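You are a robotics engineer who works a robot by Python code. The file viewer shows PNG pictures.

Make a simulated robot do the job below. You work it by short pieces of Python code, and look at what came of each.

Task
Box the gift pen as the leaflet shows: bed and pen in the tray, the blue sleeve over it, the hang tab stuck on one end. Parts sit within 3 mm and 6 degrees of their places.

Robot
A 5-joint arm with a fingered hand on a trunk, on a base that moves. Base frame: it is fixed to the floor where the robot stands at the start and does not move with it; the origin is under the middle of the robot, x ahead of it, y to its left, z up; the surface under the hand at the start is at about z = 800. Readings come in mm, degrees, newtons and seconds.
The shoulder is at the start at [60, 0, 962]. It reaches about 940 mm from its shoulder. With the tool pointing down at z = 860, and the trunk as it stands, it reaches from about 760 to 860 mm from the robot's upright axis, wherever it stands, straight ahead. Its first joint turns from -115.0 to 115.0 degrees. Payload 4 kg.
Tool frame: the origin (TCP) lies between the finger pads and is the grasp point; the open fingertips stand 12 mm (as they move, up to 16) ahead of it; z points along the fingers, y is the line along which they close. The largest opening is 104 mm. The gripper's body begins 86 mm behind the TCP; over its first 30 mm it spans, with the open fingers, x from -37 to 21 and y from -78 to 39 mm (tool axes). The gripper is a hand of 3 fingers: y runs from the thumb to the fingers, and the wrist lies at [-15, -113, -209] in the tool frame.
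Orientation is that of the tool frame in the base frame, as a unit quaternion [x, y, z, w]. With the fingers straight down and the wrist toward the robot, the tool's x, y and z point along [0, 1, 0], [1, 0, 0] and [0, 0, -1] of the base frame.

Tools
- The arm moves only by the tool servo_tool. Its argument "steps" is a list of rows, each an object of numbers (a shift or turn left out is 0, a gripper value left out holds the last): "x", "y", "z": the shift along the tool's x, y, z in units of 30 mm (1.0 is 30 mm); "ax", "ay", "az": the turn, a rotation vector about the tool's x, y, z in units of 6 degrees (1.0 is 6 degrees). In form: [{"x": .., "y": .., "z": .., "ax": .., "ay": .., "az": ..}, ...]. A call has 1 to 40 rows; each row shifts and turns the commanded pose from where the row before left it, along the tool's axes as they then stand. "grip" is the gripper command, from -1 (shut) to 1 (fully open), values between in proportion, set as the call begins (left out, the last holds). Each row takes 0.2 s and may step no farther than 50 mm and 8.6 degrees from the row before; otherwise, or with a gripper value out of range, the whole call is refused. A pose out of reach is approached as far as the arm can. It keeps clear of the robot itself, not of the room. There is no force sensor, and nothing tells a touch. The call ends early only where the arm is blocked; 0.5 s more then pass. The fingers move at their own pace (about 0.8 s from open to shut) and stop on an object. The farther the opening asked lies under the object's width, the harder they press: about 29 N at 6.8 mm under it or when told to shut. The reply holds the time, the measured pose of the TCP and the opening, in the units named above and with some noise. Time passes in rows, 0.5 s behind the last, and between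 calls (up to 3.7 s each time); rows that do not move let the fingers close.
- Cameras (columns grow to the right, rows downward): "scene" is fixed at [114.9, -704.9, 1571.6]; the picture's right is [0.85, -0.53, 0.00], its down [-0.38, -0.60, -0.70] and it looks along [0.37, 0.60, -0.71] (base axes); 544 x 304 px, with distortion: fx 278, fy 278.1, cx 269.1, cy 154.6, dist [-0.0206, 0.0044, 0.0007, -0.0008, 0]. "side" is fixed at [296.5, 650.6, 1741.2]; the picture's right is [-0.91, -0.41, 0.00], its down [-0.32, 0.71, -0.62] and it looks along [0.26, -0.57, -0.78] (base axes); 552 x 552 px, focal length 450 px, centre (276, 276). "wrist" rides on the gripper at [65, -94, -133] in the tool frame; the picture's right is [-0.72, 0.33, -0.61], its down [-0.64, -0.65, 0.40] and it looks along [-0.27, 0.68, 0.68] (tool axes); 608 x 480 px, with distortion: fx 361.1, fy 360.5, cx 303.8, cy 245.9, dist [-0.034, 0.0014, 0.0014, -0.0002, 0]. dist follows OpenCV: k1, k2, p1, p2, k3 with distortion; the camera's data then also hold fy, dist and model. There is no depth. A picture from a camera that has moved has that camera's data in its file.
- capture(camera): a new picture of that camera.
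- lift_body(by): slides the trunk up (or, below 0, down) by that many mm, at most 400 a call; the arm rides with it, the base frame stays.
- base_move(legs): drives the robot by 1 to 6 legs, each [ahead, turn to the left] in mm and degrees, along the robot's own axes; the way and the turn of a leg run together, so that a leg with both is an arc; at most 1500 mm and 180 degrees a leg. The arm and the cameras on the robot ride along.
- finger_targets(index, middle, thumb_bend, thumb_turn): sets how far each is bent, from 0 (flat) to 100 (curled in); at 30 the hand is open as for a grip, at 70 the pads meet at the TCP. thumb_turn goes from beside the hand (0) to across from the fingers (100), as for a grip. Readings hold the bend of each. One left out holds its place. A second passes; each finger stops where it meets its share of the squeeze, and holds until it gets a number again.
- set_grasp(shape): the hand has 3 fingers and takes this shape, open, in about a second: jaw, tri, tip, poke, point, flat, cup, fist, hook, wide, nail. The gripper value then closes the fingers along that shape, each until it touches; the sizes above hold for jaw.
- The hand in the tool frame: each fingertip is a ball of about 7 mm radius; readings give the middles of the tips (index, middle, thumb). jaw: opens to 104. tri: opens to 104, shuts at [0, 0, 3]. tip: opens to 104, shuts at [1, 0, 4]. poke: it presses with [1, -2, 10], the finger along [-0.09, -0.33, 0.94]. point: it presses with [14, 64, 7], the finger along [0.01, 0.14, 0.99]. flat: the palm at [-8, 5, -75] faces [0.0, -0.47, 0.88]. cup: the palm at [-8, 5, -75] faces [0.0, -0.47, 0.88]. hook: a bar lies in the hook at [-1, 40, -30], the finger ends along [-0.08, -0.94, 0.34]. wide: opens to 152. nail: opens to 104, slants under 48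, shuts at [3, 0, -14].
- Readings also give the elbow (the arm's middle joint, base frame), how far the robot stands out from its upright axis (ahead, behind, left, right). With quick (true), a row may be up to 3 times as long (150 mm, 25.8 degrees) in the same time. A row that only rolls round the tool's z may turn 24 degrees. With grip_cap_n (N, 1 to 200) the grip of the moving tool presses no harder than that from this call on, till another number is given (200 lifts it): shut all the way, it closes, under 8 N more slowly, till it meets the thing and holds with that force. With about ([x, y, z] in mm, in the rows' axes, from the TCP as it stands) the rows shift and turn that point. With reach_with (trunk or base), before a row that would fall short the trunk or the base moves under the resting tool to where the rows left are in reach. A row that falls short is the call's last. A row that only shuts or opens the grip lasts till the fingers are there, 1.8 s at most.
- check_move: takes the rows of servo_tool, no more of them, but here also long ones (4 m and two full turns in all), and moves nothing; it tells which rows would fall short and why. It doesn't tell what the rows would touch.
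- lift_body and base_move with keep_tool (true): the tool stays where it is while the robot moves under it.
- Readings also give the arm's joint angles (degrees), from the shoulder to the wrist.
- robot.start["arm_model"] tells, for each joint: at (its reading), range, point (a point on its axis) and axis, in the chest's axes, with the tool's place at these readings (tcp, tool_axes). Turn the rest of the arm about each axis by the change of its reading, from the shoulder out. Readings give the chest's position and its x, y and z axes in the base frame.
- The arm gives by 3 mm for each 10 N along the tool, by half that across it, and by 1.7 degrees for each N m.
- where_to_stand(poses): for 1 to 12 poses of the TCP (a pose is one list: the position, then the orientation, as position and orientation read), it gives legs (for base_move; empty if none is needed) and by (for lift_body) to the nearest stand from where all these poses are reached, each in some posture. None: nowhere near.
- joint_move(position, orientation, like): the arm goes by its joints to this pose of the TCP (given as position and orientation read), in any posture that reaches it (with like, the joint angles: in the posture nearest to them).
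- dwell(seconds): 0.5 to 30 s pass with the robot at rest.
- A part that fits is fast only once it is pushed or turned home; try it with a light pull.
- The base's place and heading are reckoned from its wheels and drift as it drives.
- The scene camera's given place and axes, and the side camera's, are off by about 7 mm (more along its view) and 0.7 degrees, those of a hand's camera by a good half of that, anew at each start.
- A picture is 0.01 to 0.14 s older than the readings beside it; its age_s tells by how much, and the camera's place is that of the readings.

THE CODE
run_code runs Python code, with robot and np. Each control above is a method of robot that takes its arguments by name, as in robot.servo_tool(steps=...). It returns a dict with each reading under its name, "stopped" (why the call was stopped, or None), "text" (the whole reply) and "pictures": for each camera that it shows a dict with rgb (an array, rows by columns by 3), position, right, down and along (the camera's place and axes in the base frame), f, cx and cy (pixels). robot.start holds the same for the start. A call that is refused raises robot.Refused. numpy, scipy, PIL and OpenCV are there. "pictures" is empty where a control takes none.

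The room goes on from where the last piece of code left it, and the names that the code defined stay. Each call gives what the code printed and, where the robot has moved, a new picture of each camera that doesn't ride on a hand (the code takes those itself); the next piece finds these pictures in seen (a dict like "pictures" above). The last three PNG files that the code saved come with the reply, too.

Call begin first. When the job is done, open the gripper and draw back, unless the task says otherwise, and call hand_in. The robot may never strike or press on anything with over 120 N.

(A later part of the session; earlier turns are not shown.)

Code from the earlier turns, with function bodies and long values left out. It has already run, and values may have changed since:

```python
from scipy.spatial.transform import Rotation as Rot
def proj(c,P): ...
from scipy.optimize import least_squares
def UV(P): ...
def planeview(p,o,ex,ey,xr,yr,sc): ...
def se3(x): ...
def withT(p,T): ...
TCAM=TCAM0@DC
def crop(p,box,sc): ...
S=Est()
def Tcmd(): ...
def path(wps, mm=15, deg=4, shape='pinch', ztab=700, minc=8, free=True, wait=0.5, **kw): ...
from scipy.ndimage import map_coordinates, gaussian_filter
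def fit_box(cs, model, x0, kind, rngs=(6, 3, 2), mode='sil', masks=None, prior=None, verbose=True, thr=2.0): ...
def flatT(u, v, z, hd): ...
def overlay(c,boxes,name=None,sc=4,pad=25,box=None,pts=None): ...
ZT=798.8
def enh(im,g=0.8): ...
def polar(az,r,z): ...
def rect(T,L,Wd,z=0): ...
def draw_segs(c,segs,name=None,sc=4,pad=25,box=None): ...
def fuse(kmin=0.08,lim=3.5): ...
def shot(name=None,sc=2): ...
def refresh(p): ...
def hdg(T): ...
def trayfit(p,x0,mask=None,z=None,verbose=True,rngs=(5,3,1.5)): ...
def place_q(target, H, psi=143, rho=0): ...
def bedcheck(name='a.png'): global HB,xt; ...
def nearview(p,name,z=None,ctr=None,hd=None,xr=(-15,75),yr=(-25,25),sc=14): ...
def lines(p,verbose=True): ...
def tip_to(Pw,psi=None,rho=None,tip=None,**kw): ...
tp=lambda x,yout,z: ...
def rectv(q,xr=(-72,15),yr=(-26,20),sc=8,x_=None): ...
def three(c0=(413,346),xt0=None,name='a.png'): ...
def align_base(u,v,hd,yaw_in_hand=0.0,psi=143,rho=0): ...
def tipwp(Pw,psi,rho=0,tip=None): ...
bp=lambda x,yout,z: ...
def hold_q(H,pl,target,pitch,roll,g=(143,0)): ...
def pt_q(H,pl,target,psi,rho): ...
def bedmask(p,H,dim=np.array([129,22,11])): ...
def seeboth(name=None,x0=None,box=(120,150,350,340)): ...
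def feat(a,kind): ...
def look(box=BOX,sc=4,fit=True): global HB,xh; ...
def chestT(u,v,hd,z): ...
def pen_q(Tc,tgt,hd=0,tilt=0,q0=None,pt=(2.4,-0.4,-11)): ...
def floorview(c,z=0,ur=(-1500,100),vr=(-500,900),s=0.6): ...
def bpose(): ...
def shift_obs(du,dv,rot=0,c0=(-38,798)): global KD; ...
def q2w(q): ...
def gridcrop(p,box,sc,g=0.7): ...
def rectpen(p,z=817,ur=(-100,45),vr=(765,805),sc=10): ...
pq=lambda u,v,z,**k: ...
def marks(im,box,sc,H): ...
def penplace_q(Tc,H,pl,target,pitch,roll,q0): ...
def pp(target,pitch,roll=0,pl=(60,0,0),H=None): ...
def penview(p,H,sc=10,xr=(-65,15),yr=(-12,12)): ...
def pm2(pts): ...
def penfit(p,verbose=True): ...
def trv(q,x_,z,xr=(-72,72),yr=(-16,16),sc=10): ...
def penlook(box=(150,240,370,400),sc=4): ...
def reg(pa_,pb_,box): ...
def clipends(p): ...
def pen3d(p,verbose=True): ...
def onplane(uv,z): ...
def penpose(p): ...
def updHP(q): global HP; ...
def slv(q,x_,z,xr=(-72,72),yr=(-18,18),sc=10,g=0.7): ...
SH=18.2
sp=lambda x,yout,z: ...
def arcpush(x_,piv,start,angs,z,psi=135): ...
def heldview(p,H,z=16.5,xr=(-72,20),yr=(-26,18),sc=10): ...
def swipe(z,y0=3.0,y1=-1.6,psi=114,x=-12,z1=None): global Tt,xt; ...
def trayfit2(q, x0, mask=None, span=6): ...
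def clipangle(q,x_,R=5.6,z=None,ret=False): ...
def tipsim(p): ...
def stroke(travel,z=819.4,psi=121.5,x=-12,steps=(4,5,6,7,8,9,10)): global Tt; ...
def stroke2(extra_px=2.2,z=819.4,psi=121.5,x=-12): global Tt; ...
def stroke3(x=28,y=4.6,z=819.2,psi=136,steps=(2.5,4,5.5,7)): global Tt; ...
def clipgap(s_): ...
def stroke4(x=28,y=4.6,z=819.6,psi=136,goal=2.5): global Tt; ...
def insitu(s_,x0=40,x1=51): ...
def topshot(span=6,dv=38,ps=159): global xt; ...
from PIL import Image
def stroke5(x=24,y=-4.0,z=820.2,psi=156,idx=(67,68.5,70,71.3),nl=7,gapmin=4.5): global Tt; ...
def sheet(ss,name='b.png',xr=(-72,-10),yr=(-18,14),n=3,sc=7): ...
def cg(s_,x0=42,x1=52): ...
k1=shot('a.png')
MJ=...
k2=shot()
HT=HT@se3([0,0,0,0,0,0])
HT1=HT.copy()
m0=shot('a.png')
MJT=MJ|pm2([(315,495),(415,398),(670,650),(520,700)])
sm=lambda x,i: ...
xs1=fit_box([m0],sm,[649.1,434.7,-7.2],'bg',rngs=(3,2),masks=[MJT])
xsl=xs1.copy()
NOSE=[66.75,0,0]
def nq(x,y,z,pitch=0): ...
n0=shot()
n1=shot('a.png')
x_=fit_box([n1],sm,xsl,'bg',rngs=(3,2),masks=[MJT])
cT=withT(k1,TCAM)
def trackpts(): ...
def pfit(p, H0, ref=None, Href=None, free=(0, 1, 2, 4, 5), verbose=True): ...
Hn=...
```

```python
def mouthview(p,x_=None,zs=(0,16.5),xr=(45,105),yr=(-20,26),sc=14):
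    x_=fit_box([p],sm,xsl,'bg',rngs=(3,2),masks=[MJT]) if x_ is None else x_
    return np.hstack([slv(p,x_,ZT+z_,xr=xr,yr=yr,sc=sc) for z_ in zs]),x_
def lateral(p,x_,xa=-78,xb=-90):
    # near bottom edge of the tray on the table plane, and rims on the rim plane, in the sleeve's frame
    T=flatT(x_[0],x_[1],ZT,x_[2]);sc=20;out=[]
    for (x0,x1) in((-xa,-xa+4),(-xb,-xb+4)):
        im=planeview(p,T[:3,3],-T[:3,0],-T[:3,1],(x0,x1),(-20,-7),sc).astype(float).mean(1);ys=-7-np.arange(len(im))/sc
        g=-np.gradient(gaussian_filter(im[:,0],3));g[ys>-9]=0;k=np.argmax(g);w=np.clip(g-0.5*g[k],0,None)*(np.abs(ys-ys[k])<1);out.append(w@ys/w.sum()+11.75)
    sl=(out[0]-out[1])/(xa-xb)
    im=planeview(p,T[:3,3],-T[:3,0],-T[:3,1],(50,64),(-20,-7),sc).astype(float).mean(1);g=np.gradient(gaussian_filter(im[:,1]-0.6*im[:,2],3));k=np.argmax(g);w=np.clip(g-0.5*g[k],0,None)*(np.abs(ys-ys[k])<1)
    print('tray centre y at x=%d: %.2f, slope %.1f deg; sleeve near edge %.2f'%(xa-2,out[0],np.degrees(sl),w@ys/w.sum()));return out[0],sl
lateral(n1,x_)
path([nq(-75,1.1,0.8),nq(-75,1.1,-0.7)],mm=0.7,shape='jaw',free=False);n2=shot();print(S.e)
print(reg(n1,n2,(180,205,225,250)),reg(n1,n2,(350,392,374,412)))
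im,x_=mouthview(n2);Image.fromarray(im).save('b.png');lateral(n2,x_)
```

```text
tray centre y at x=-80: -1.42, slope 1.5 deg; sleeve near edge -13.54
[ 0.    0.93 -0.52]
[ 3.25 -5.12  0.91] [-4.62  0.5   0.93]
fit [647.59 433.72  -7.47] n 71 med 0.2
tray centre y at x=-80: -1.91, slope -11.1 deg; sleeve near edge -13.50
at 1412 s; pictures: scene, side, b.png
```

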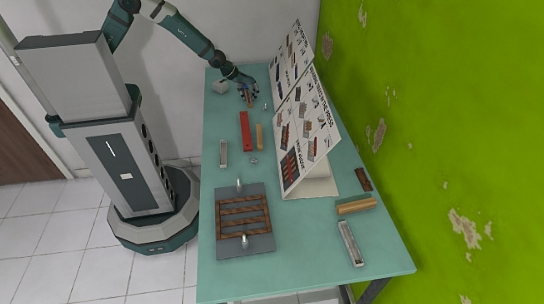

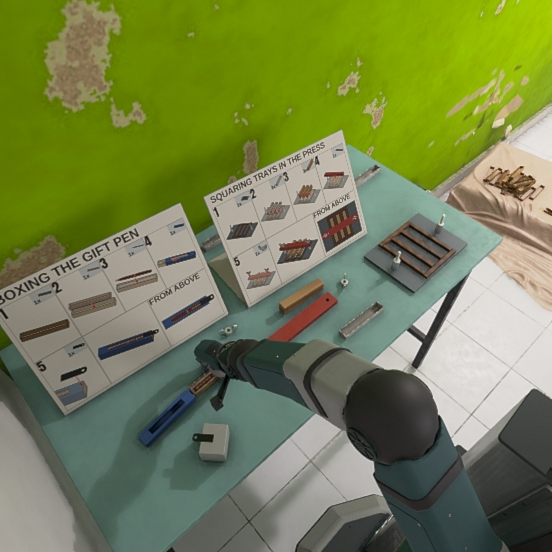

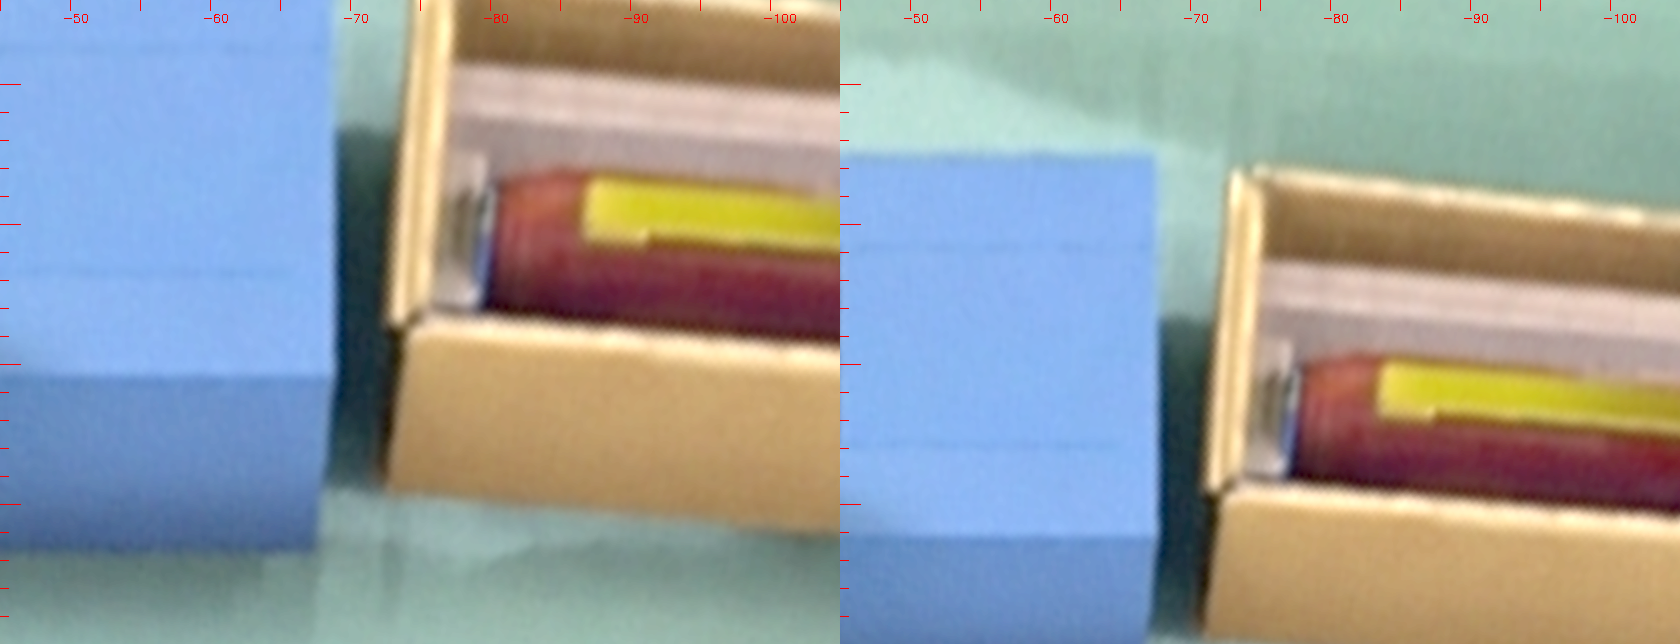

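```python
def regs(p): print('in hand nose',reg(k1,p,(180,205,225,250)),'rear',reg(k1,p,(350,392,374,412)))
path([nq(-75,1.1,1.5),nq(-74,-0.6,1.5),nq(-73,-0.6,1.0)],mm=0.7,shape='jaw',free=True);n3=shot();print(S.e);regs(n3)
im,x_=mouthview(n3,zs=(1,17.5));Image.fromarray(im).save('b.png');lateral(n3,x_,-74,-86)
```

```text
[-0.17  0.27 -0.1 ]
in hand nose [-1.    0.75  0.82] rear [2.5  0.25 0.78]
fit [648.22 435.32  -7.13] n 74 med 0.32
tray centre y at x=-76: -0.88, slope 3.9 deg; sleeve near edge -13.54
at 1415 s; pictures: scene, side, b.png
```

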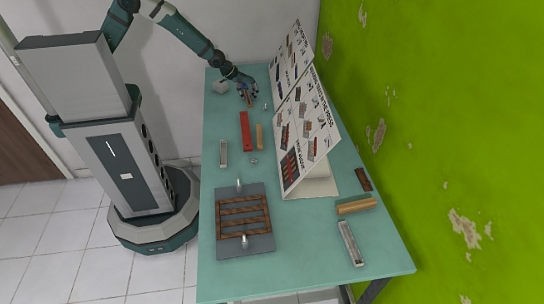

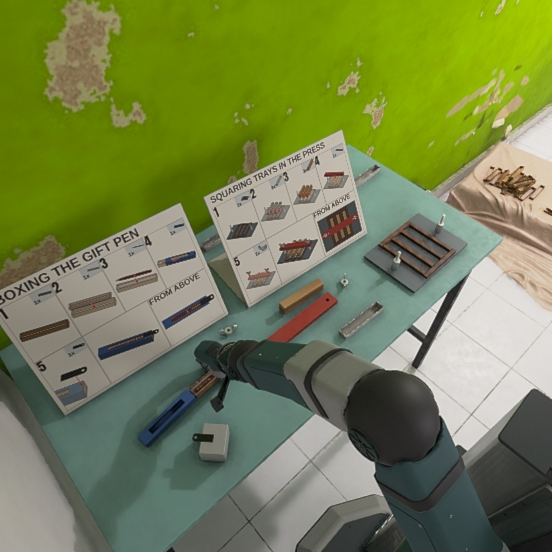

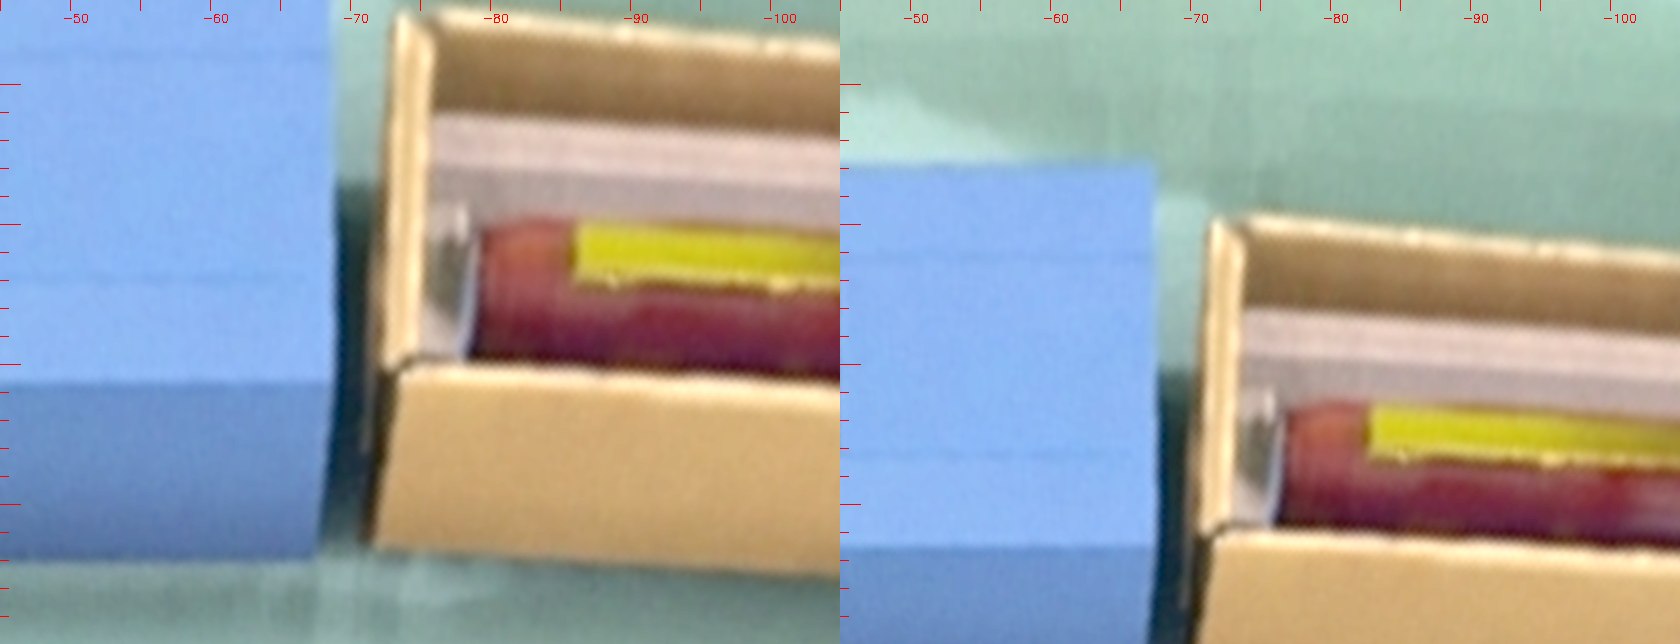

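```python
path([nq(-72,0.5,1.0),nq(-70,0.5,0.5)],mm=0.7,shape='jaw',free=False);n4=shot();regs(n4)
im4,x4_=mouthview(n4,zs=(1,17.5));lateral(n4,x4_,-72,-84)
path([nq(-60,0.5,2.4)],mm=0.6,shape='jaw',free=False);n5=shot();regs(n5)
im5,x5_=mouthview(n5,zs=(1,17.5));lateral(n5,x5_,-72,-84)
Image.fromarray(np.vstack([im4,im5])).save('b.png')
```

```text
in hand nose [-1.38  0.5   0.81] rear [-0.62  0.75  0.92]
fit [648.86 435.2   -6.82] n 68 med 0.46
tray centre y at x=-74: -2.27, slope -10.0 deg; sleeve near edge -13.54
in hand nose [-1.88  0.75  0.8 ] rear [2.   0.25 0.94]
fit [721.81 425.76  -7.18] n 41 med 0.32
tray centre y at x=-74: 1.80, slope 6.3 deg; sleeve near edge -13.97
at 1421 s; pictures: scene, side, b.png
```

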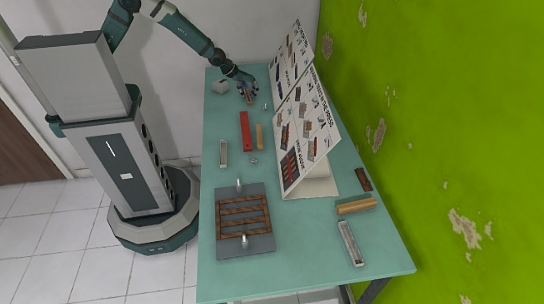

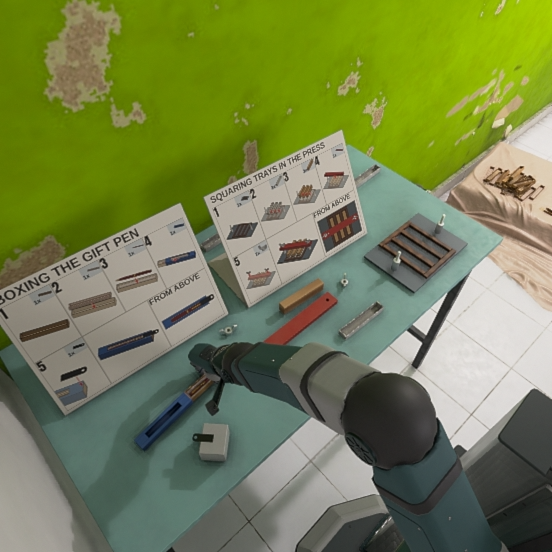

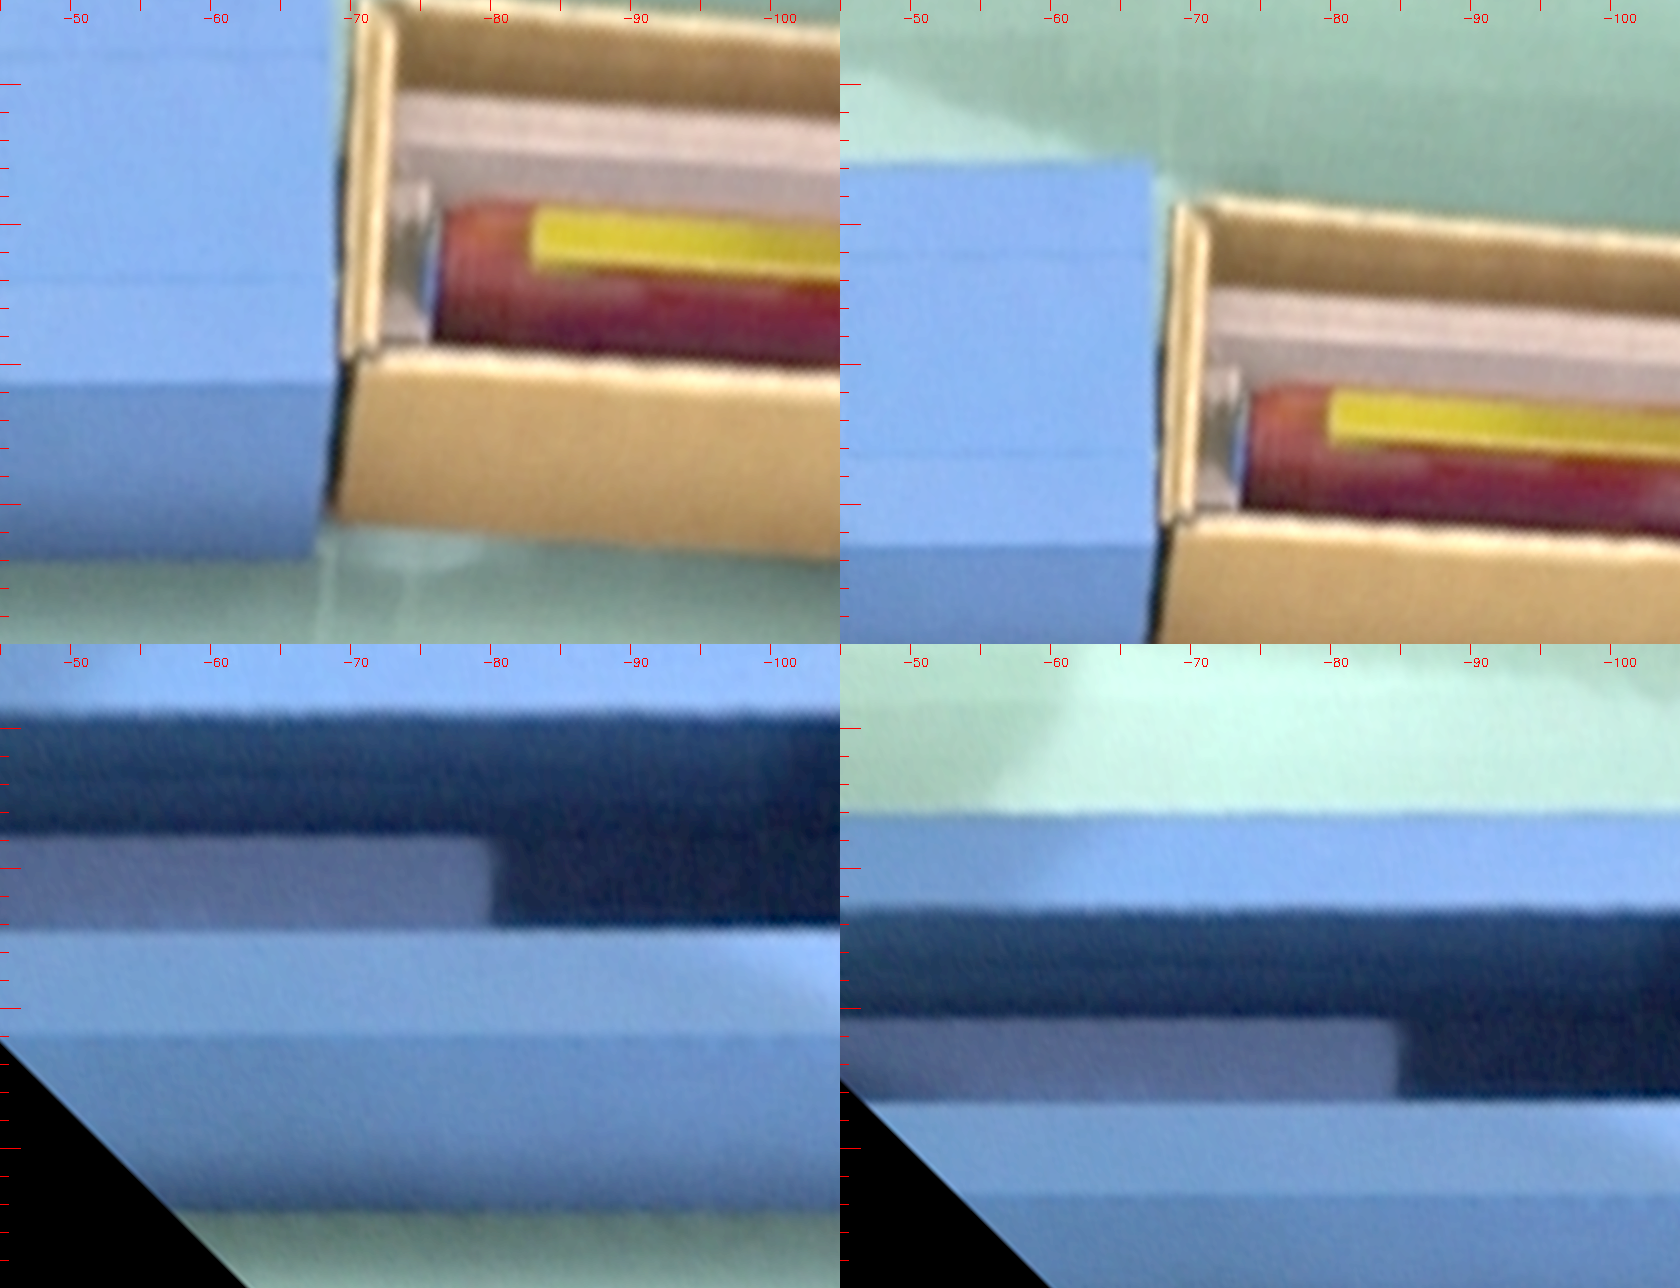

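```python
def slfit(p,x0,mask=None,end=-1,span=14,verbose=True,rngs=(4,2.5,2)):
    mask=MJT if mask is None else mask;x0=np.array(x0,float)
    for it in range(2):
        h=np.radians(x0[2]);ax=np.array([np.cos(h),np.sin(h)]);c0=x0[:2].copy()
        x=fit_box([p],sm,x0,'bg',rngs=rngs,masks=[mask],prior=lambda x:np.array([5*((x[:2]-c0)@ax)]),verbose=False)
        T=flatT(x[0],x[1],ZT+SH,x[2]);sc=20;xe=end*44.85
        im=planeview(p,T[:3,3],T[:3,0],-T[:3,1],(xe-span,xe+span),(-4.5,4.5),sc).astype(float).mean(0);xs_=xe-span+np.arange(len(im))/sc
        g=end*np.gradient(gaussian_filter(im[:,2]-0.5*im[:,0],4));k=np.argmax(g);w=np.clip(g-0.5*g[k],0,None)*(np.abs(xs_-xs_[k])<1.2);d=w@xs_/w.sum()-xe
        h=np.radians(x[2]);x0=x+np.r_[d*np.cos(h),d*np.sin(h),0];span=3
    if verbose: print('sleeve',x0.round(2))
    return x0
for p_ in(n3,n4): slfit(p_,xsl)
x5_=slfit(n5,xsl+[6,-0.7,0])
im5,_=mouthview(n5,x5_,zs=(1,17.5));Image.fromarray(im5).save('b.png');Image.fromarray(enh(crop(n5,(120,150,260,290),8))).save('a.png')
```

```text
sleeve [648.4  435.3   -7.14]
sleeve [649.18 435.16  -6.82]
sleeve [657.22 433.71  -6.79]
at 1421 s; pictures: b.png, a.png
```

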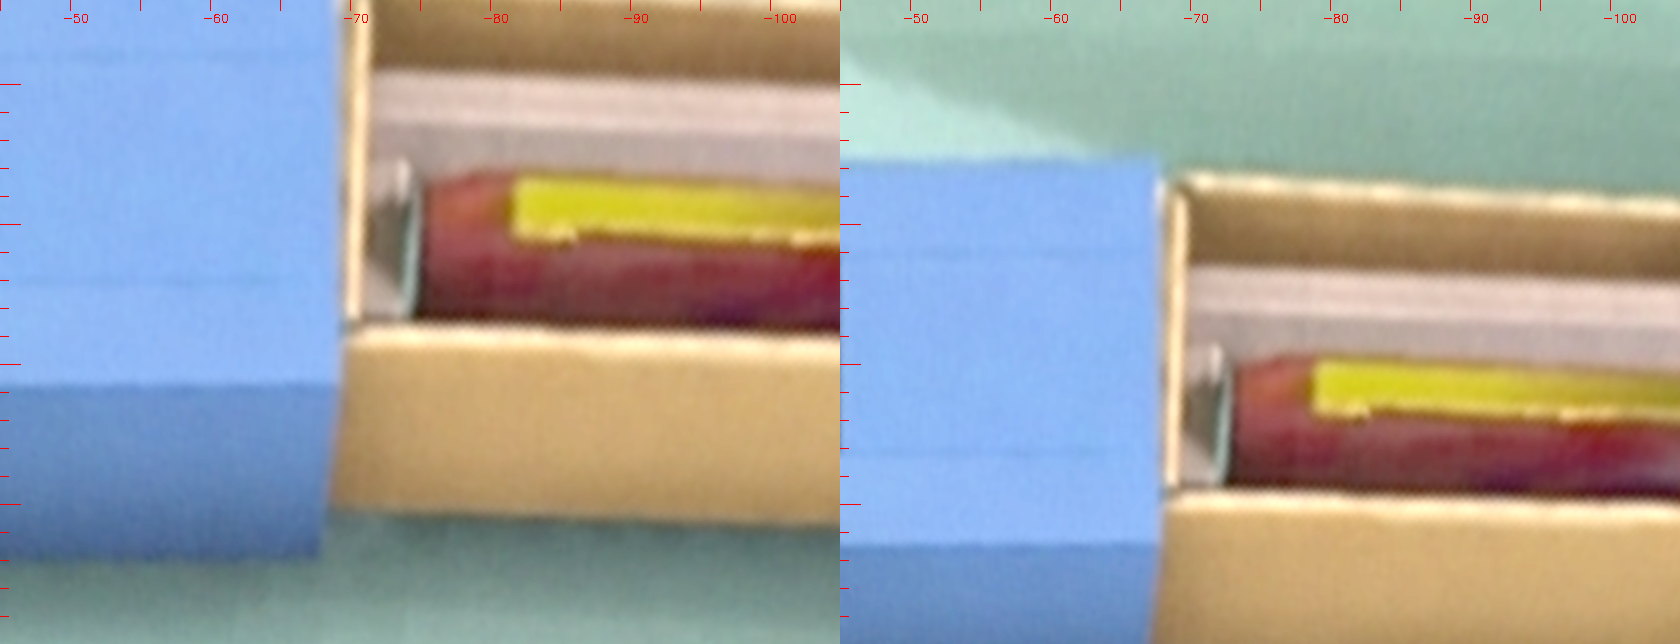

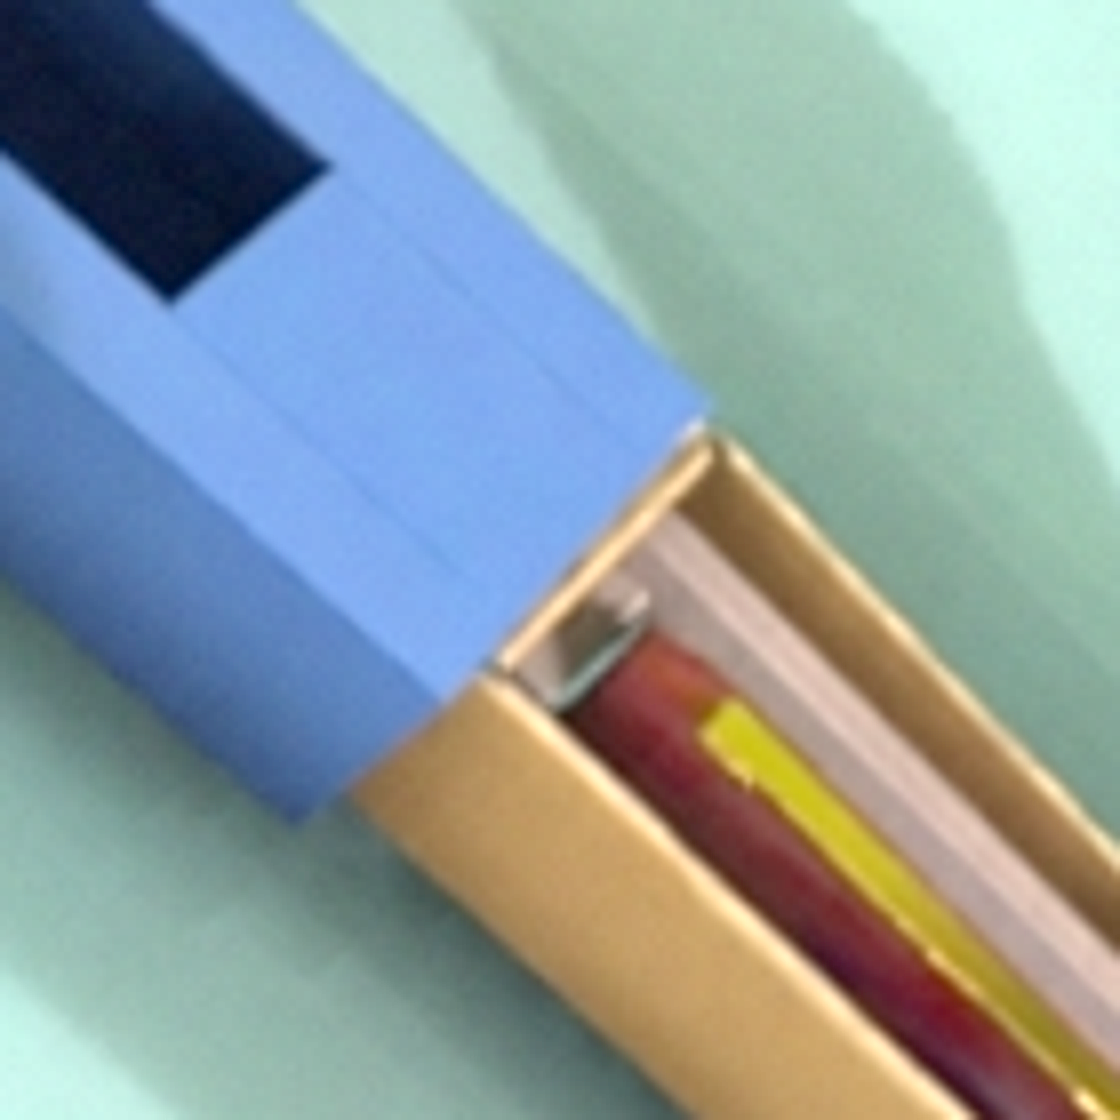

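```python
path([nq(-60.2,-1.0,2.2)],mm=0.4,shape='jaw',free=False);n6=shot();regs(n6);x6_=slfit(n6,x5_)
im6,_=mouthview(n6,x6_,zs=(1,17.5))
path([nq(-54,-1.0,2.0)],mm=0.6,shape='jaw',free=False);n7=shot();regs(n7);x7_=slfit(n7,x6_+[2,0,0])
im7,_=mouthview(n7,x7_,zs=(1,17.5))
Image.fromarray(np.vstack([im6,im7])).save('b.png')
```

```text
in hand nose [-2.38  1.25  0.82] rear [2.   0.25 0.94]
sleeve [656.86 432.05  -6.59]
in hand nose [-2.5   1.25  0.82] rear [2.12 0.25 0.94]
sleeve [663.17 431.39  -6.36]
at 1425 s; pictures: scene, side, b.png
```

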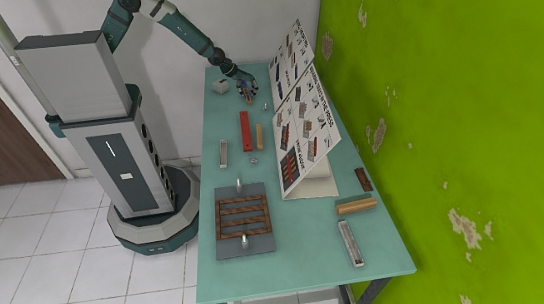

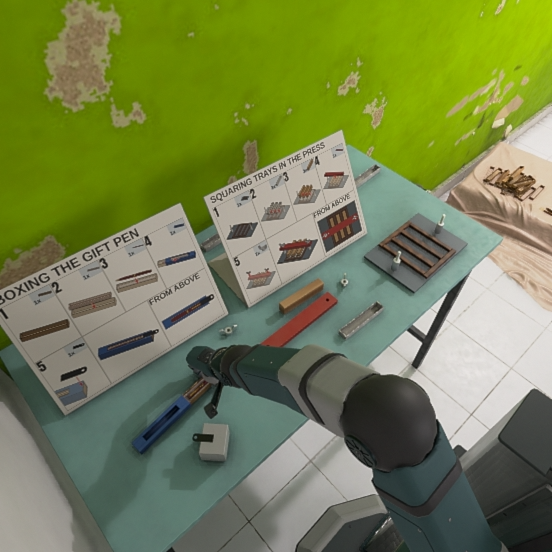

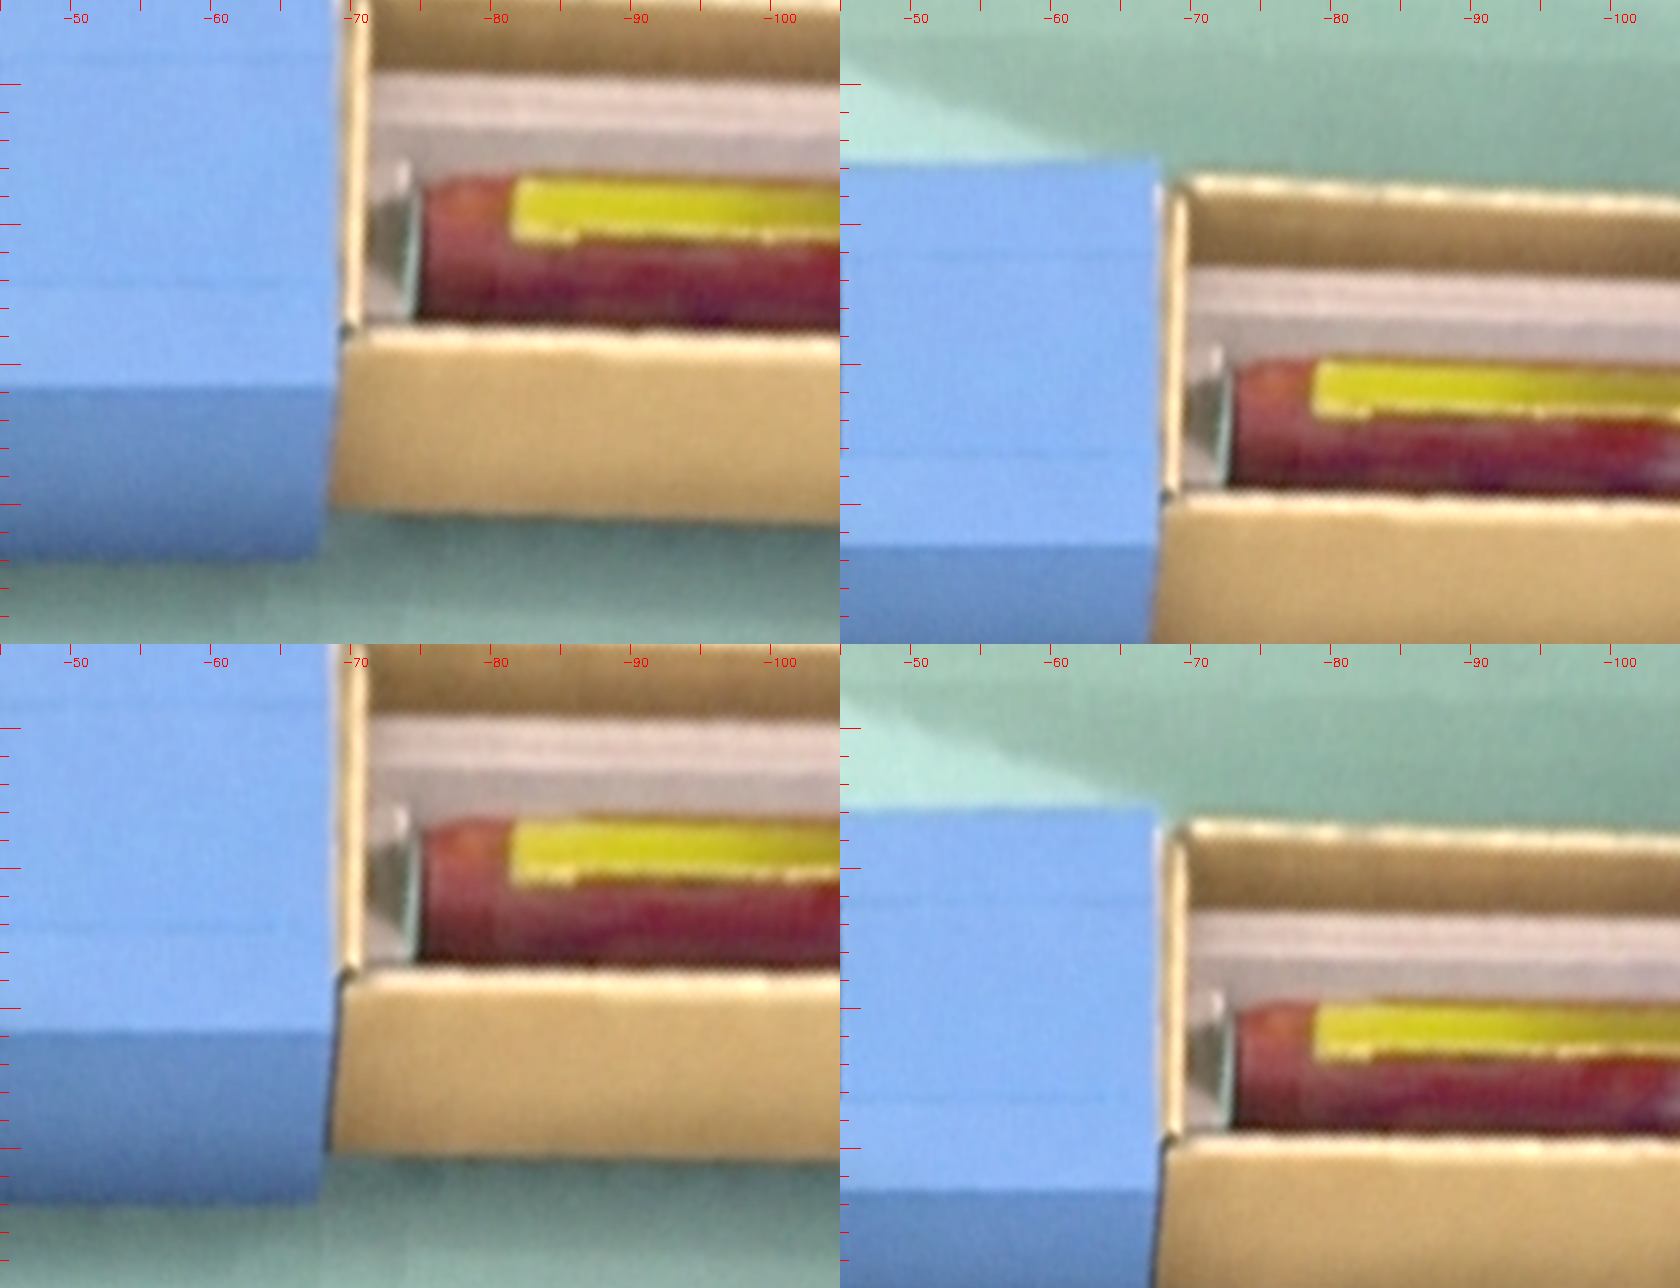

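```python
def edges(p,x_):
    # apparent y of the near bottom edges (sleeve, tray) on the table plane, both carried to the mouth
    T=flatT(x_[0],x_[1],ZT,x_[2]);sc=20;ys=-6-np.arange(14*sc)/sc
    def prof(x0,x1): return planeview(p,T[:3,3],-T[:3,0],-T[:3,1],(x0,x1),(-20,-6),sc).astype(float).mean(1)
    def peak(g):
        k=np.argmax(g);w=np.clip(g-0.5*g[k],0,None)*(np.abs(ys-ys[k])<1);return w@ys/w.sum()
    Xs=np.arange(76,112,5.);Y=[]
    for x0 in Xs:
        im=prof(x0,x0+5);Y.append(peak(-np.gradient(gaussian_filter(np.log((im[:,0]+5)/(im[:,1]+5)),3))))
    a=np.polyfit(Xs+2.5-67.6,Y,1)
    im=prof(50,64);ysl=peak(np.gradient(gaussian_filter(np.log((im[:,1]+5)/(im[:,2]+5)),3)))
    return round(a[1]-ysl,2),round(-np.degrees(a[0]),1),round(ysl,2)
for p_,x_ in((n1,None),(n2,None),(n3,None),(n4,None),(n5,x5_),(n6,x6_),(n7,x7_)):
    x_=slfit(p_,xsl,verbose=False) if x_ is None else x_;print(edges(p_,x_))
pp_=n7;xx_=x7_
for z in(1.6,1.2,0.8,0.4,0.0):
    path([nq(-54,-1.0,z)],mm=0.4,shape='jaw',free=False);p_=shot();xx_=slfit(p_,xx_,span=4,verbose=False)
    print(z,xx_.round(2),edges(p_,xx_),'nose',reg(n7,p_,(190,225,225,262))[:2],'sleeve',reg(n7,p_,(120,150,160,185))[:2],'leaflet',reg(n7,p_,(310,130,400,175))[:2])
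n8=p_;x8_=xx_
Image.fromarray(mouthview(n8,x8_,zs=(0,16.5))[0]).save('b.png')
```

```text
(np.float64(0.91), np.float64(2.7), np.float64(-13.48))
(np.float64(4.87), np.float64(5.8), np.float64(-13.44))
(np.float64(1.07), np.float64(3.8), np.float64(-13.45))
(np.float64(2.81), np.float64(4.3), np.float64(-13.47))
(np.float64(3.5), np.float64(2.2), np.float64(-13.42))
(np.float64(3.5), np.float64(1.8), np.float64(-13.49))
(np.float64(3.51), np.float64(0.9), np.float64(-13.5))
1.6 [663.16 430.61  -6.77] (np.float64(3.51), np.float64(1.3), np.float64(-13.43)) nose [0. 0.] sleeve [-0.5  0. ] leaflet [-0.38  0.25]
1.2 [663.24 431.03  -6.57] (np.float64(3.29), np.float64(1.2), np.float64(-13.37)) nose [ 0.38 -0.25] sleeve [ 0.38 -0.88] leaflet [ 0.88 -0.5 ]
0.8 [664.15 430.95  -6.69] (np.float64(2.87), np.float64(1.3), np.float64(-13.4)) nose [ 0.25 -0.25] sleeve [-1.   -3.12] leaflet [ 0.38 -1.88]
0.4 [664.21 429.75  -6.7 ] (np.float64(3.87), np.float64(1.4), np.float64(-13.39)) nose [ 0.38 -0.25] sleeve [-2.88 -2.5 ] leaflet [ 0.   -1.62]
0.0 [663.48 430.3   -6.59] (np.float64(3.45), np.float64(1.4), np.float64(-13.41)) nose [ 0.62 -0.38] sleeve [-0.25 -2.  ] leaflet [ 1.62 -0.75]
at 1431 s; pictures: scene, side, b.png
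```

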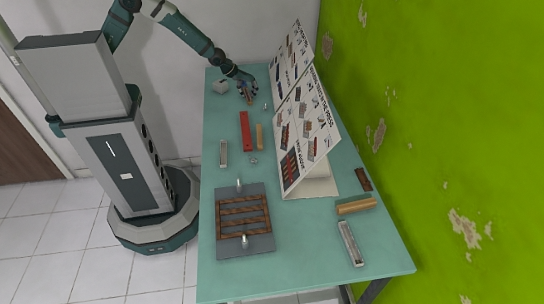

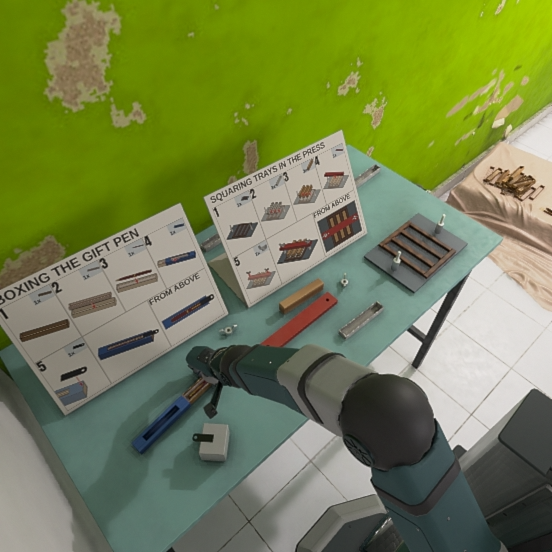

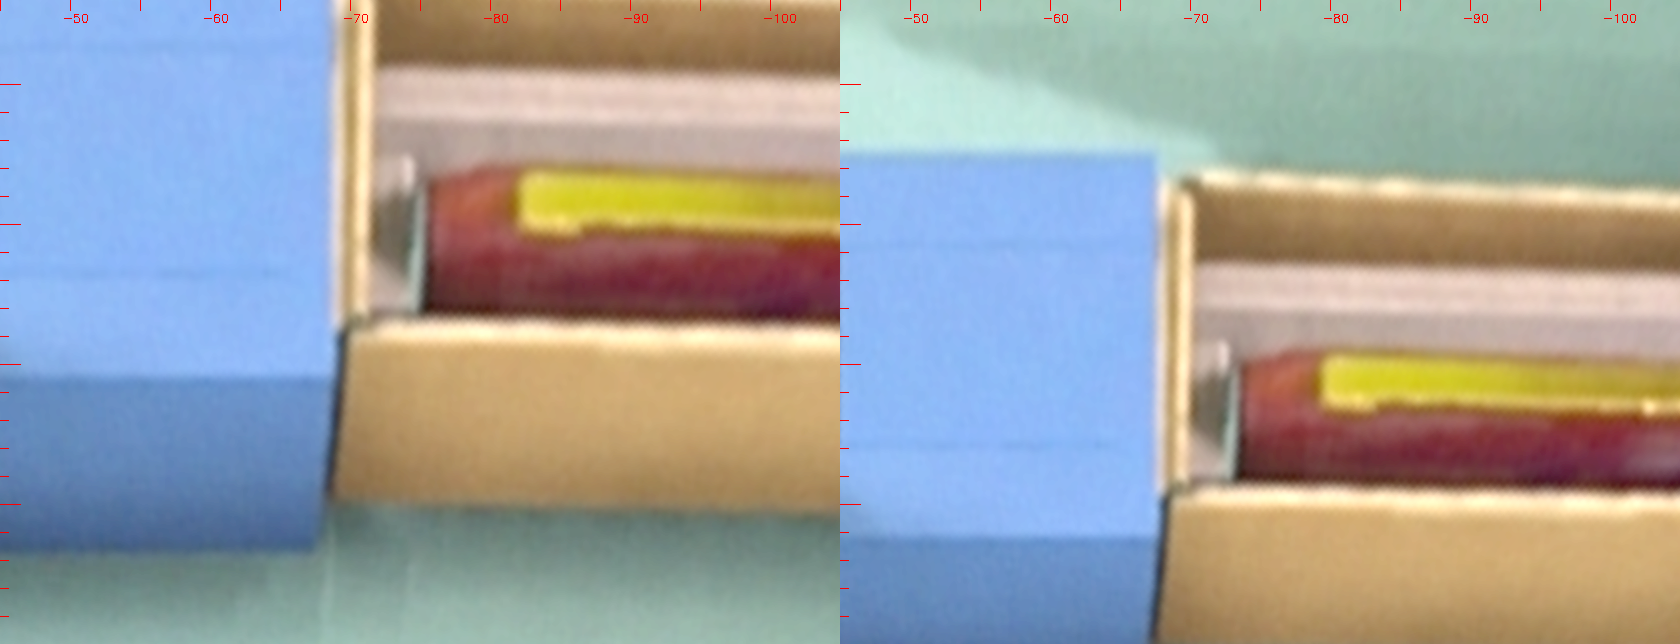

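```python
xsl=np.array([663.6,430.4,-6.65]);Ts=flatT(xsl[0],xsl[1],0,xsl[2])
print('nose now',(np.linalg.inv(Ts)@Tcmd()@HT1@np.r_[NOSE,1]).round(2))
path([nq(-71.5,-0.4,1.5),nq(-71.5,-2.0,1.5)],mm=0.7,shape='jaw',free=True);n9=shot();xx_=slfit(n9,xsl,span=4);print(edges(n9,xx_))
for z in(0.6,0,-0.6,-1.2,-1.8):
    path([nq(-71.5,-2.0,z)],mm=0.6,shape='jaw',free=False);p_=shot();xx_=slfit(p_,xx_,span=4,verbose=False)
    print(z,xx_.round(2),edges(p_,xx_),'nose',reg(n9,p_,(190,225,225,262))[:2],'rear',reg(n9,p_,(350,392,374,412))[:2],'leaflet',reg(n9,p_,(310,130,400,175))[:2],S.e.round(1))
Image.fromarray(mouthview(p_,xx_,zs=(0,16.5))[0]).save('b.png')
```

```text
nose now [-68.99  -1.72 798.8    1.  ]
sleeve [663.15 431.93  -6.42]
(np.float64(-1.92), np.float64(0.7), np.float64(-13.45))
0.6 [663.31 430.73  -6.55] (np.float64(-1.39), np.float64(1.1), np.float64(-13.29)) nose [-0.38 -0.5 ] rear [-0.75  0.  ] leaflet [-1.62 -0.62] [0.5 0.8 0.8]
0 [664.55 429.62  -6.46] (np.float64(0.13), np.float64(1.5), np.float64(-13.43)) nose [ 0.25 -1.12] rear [-1.5   0.38] leaflet [-2.   -1.88] [ 1.9 -0.6  0.2]
-0.6 [663.63 429.99  -6.39] (np.float64(0.41), np.float64(1.9), np.float64(-13.48)) nose [ 1.38 -1.88] rear [-2.12  0.62] leaflet [ 0.12 -1.25] [ 2.9  0.2 -0.5]
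-1.2 [664.14 430.64  -6.44] (np.float64(-0.67), np.float64(2.1), np.float64(-13.36)) nose [ 1.38 -2.12] rear [-2.38  0.75] leaflet [ 0.   -2.75] [ 0.7 -0.2  0.4]
-1.8 [664.03 430.43  -6.48] (np.float64(-0.52), np.float64(2.4), np.float64(-13.38)) nose [ 2.   -2.38] rear [-1.88  0.5 ] leaflet [ 0.5  -2.88] [1.2 0.2 0.1]
at 1439 s; pictures: scene, side, b.png
```

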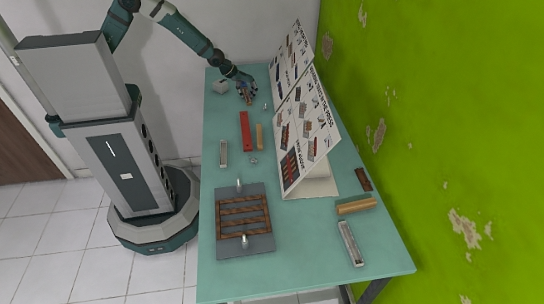

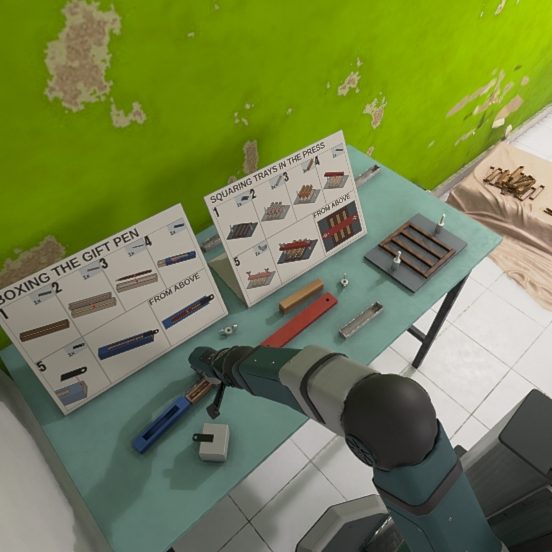

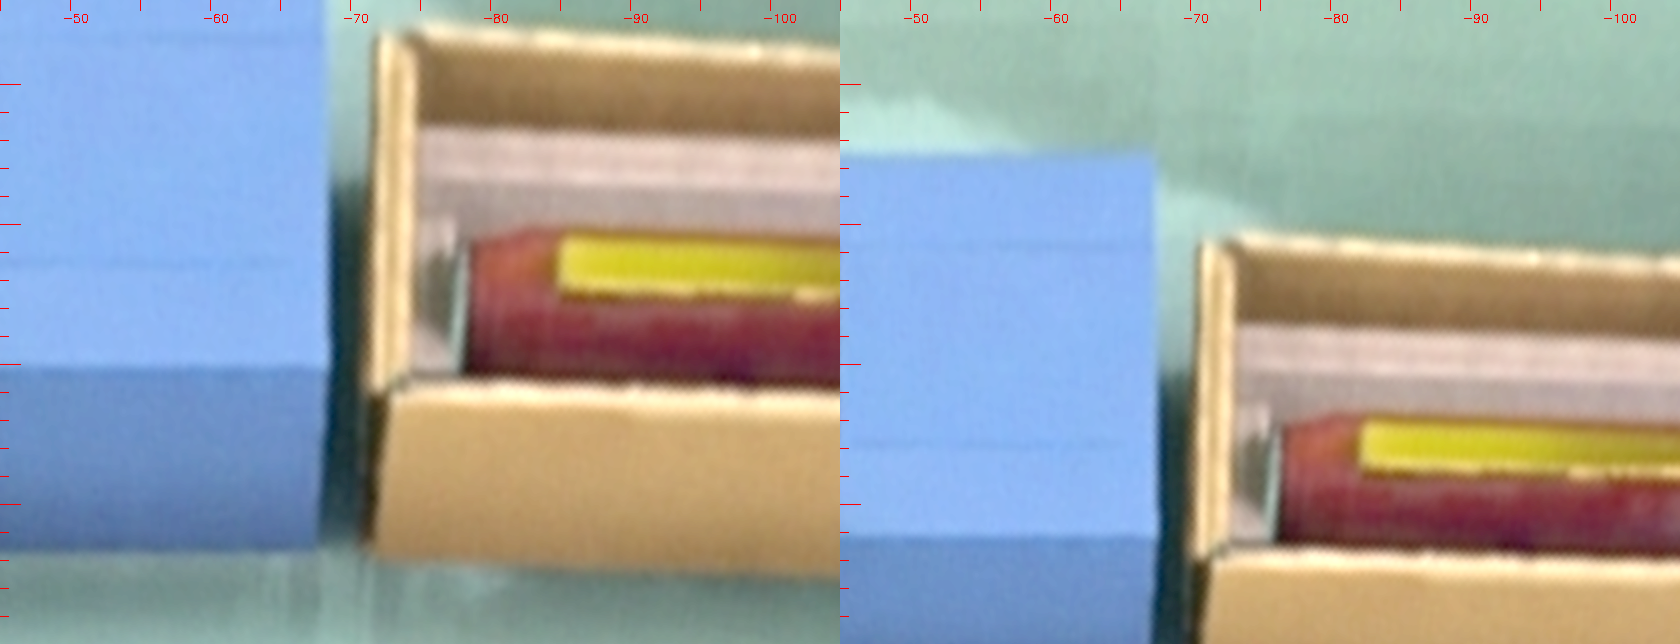

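```python
n10=p_
for p_ in(n7,n8,n9,n10): regs(p_);print(p_['read']['fingertips'],p_['read']['finger_gap'],UV(p_['T'][:3,3]).round(2),UV(np.array(p_['read']['position'])).round(2), reg(n7,p_,(310,130,400,175)))
Image.fromarray(np.vstack([heldview(p_,HT,xr=(-85,72),sc=8) for p_ in(n8,n9,n10)])).save('b.png')
```

```text
in hand nose [-2.5   1.25  0.82] rear [2.12 0.25 0.94]
[[6.3, 16.4, 4.3], [-11.4, 17.1, 4.2], [-0.1, -19.5, 2.5]] 22.6 [527.96 446.26 816.07] [529.76 445.68 815.4 ] [0. 0. 1.]
in hand nose [-1.88  0.75  0.83] rear [1.5  0.5  0.94]
[[6.3, 16.4, 4.3], [-11.4, 17.1, 4.2], [-0.1, -19.5, 2.5]] 22.6 [527.96 446.26 814.07] [529.59 447.28 813.5 ] [ 1.62 -0.75  0.99]
in hand nose [-2.88  2.88  0.78] rear [3.   0.12 0.9 ]
[[6.3, 16.4, 4.3], [-11.4, 17.1, 4.2], [-0.1, -19.5, 2.5]] 21.7 [525.48 442.59 815.45] [527.73 442.53 815.3 ] [ 0.5  -4.75  1.  ]
in hand nose [-0.75  0.12  0.83] rear [1.5  1.   0.96]
[[6.3, 16.4, 4.3], [-10.4, 15.9, 4.2], [0.2, -19.2, 2.9]] 22.3 [525.   442.52 812.27] [525.34 442.81 812.5 ] [ 1.38 -7.    0.98]
at 1439 s; pictures: b.png
```

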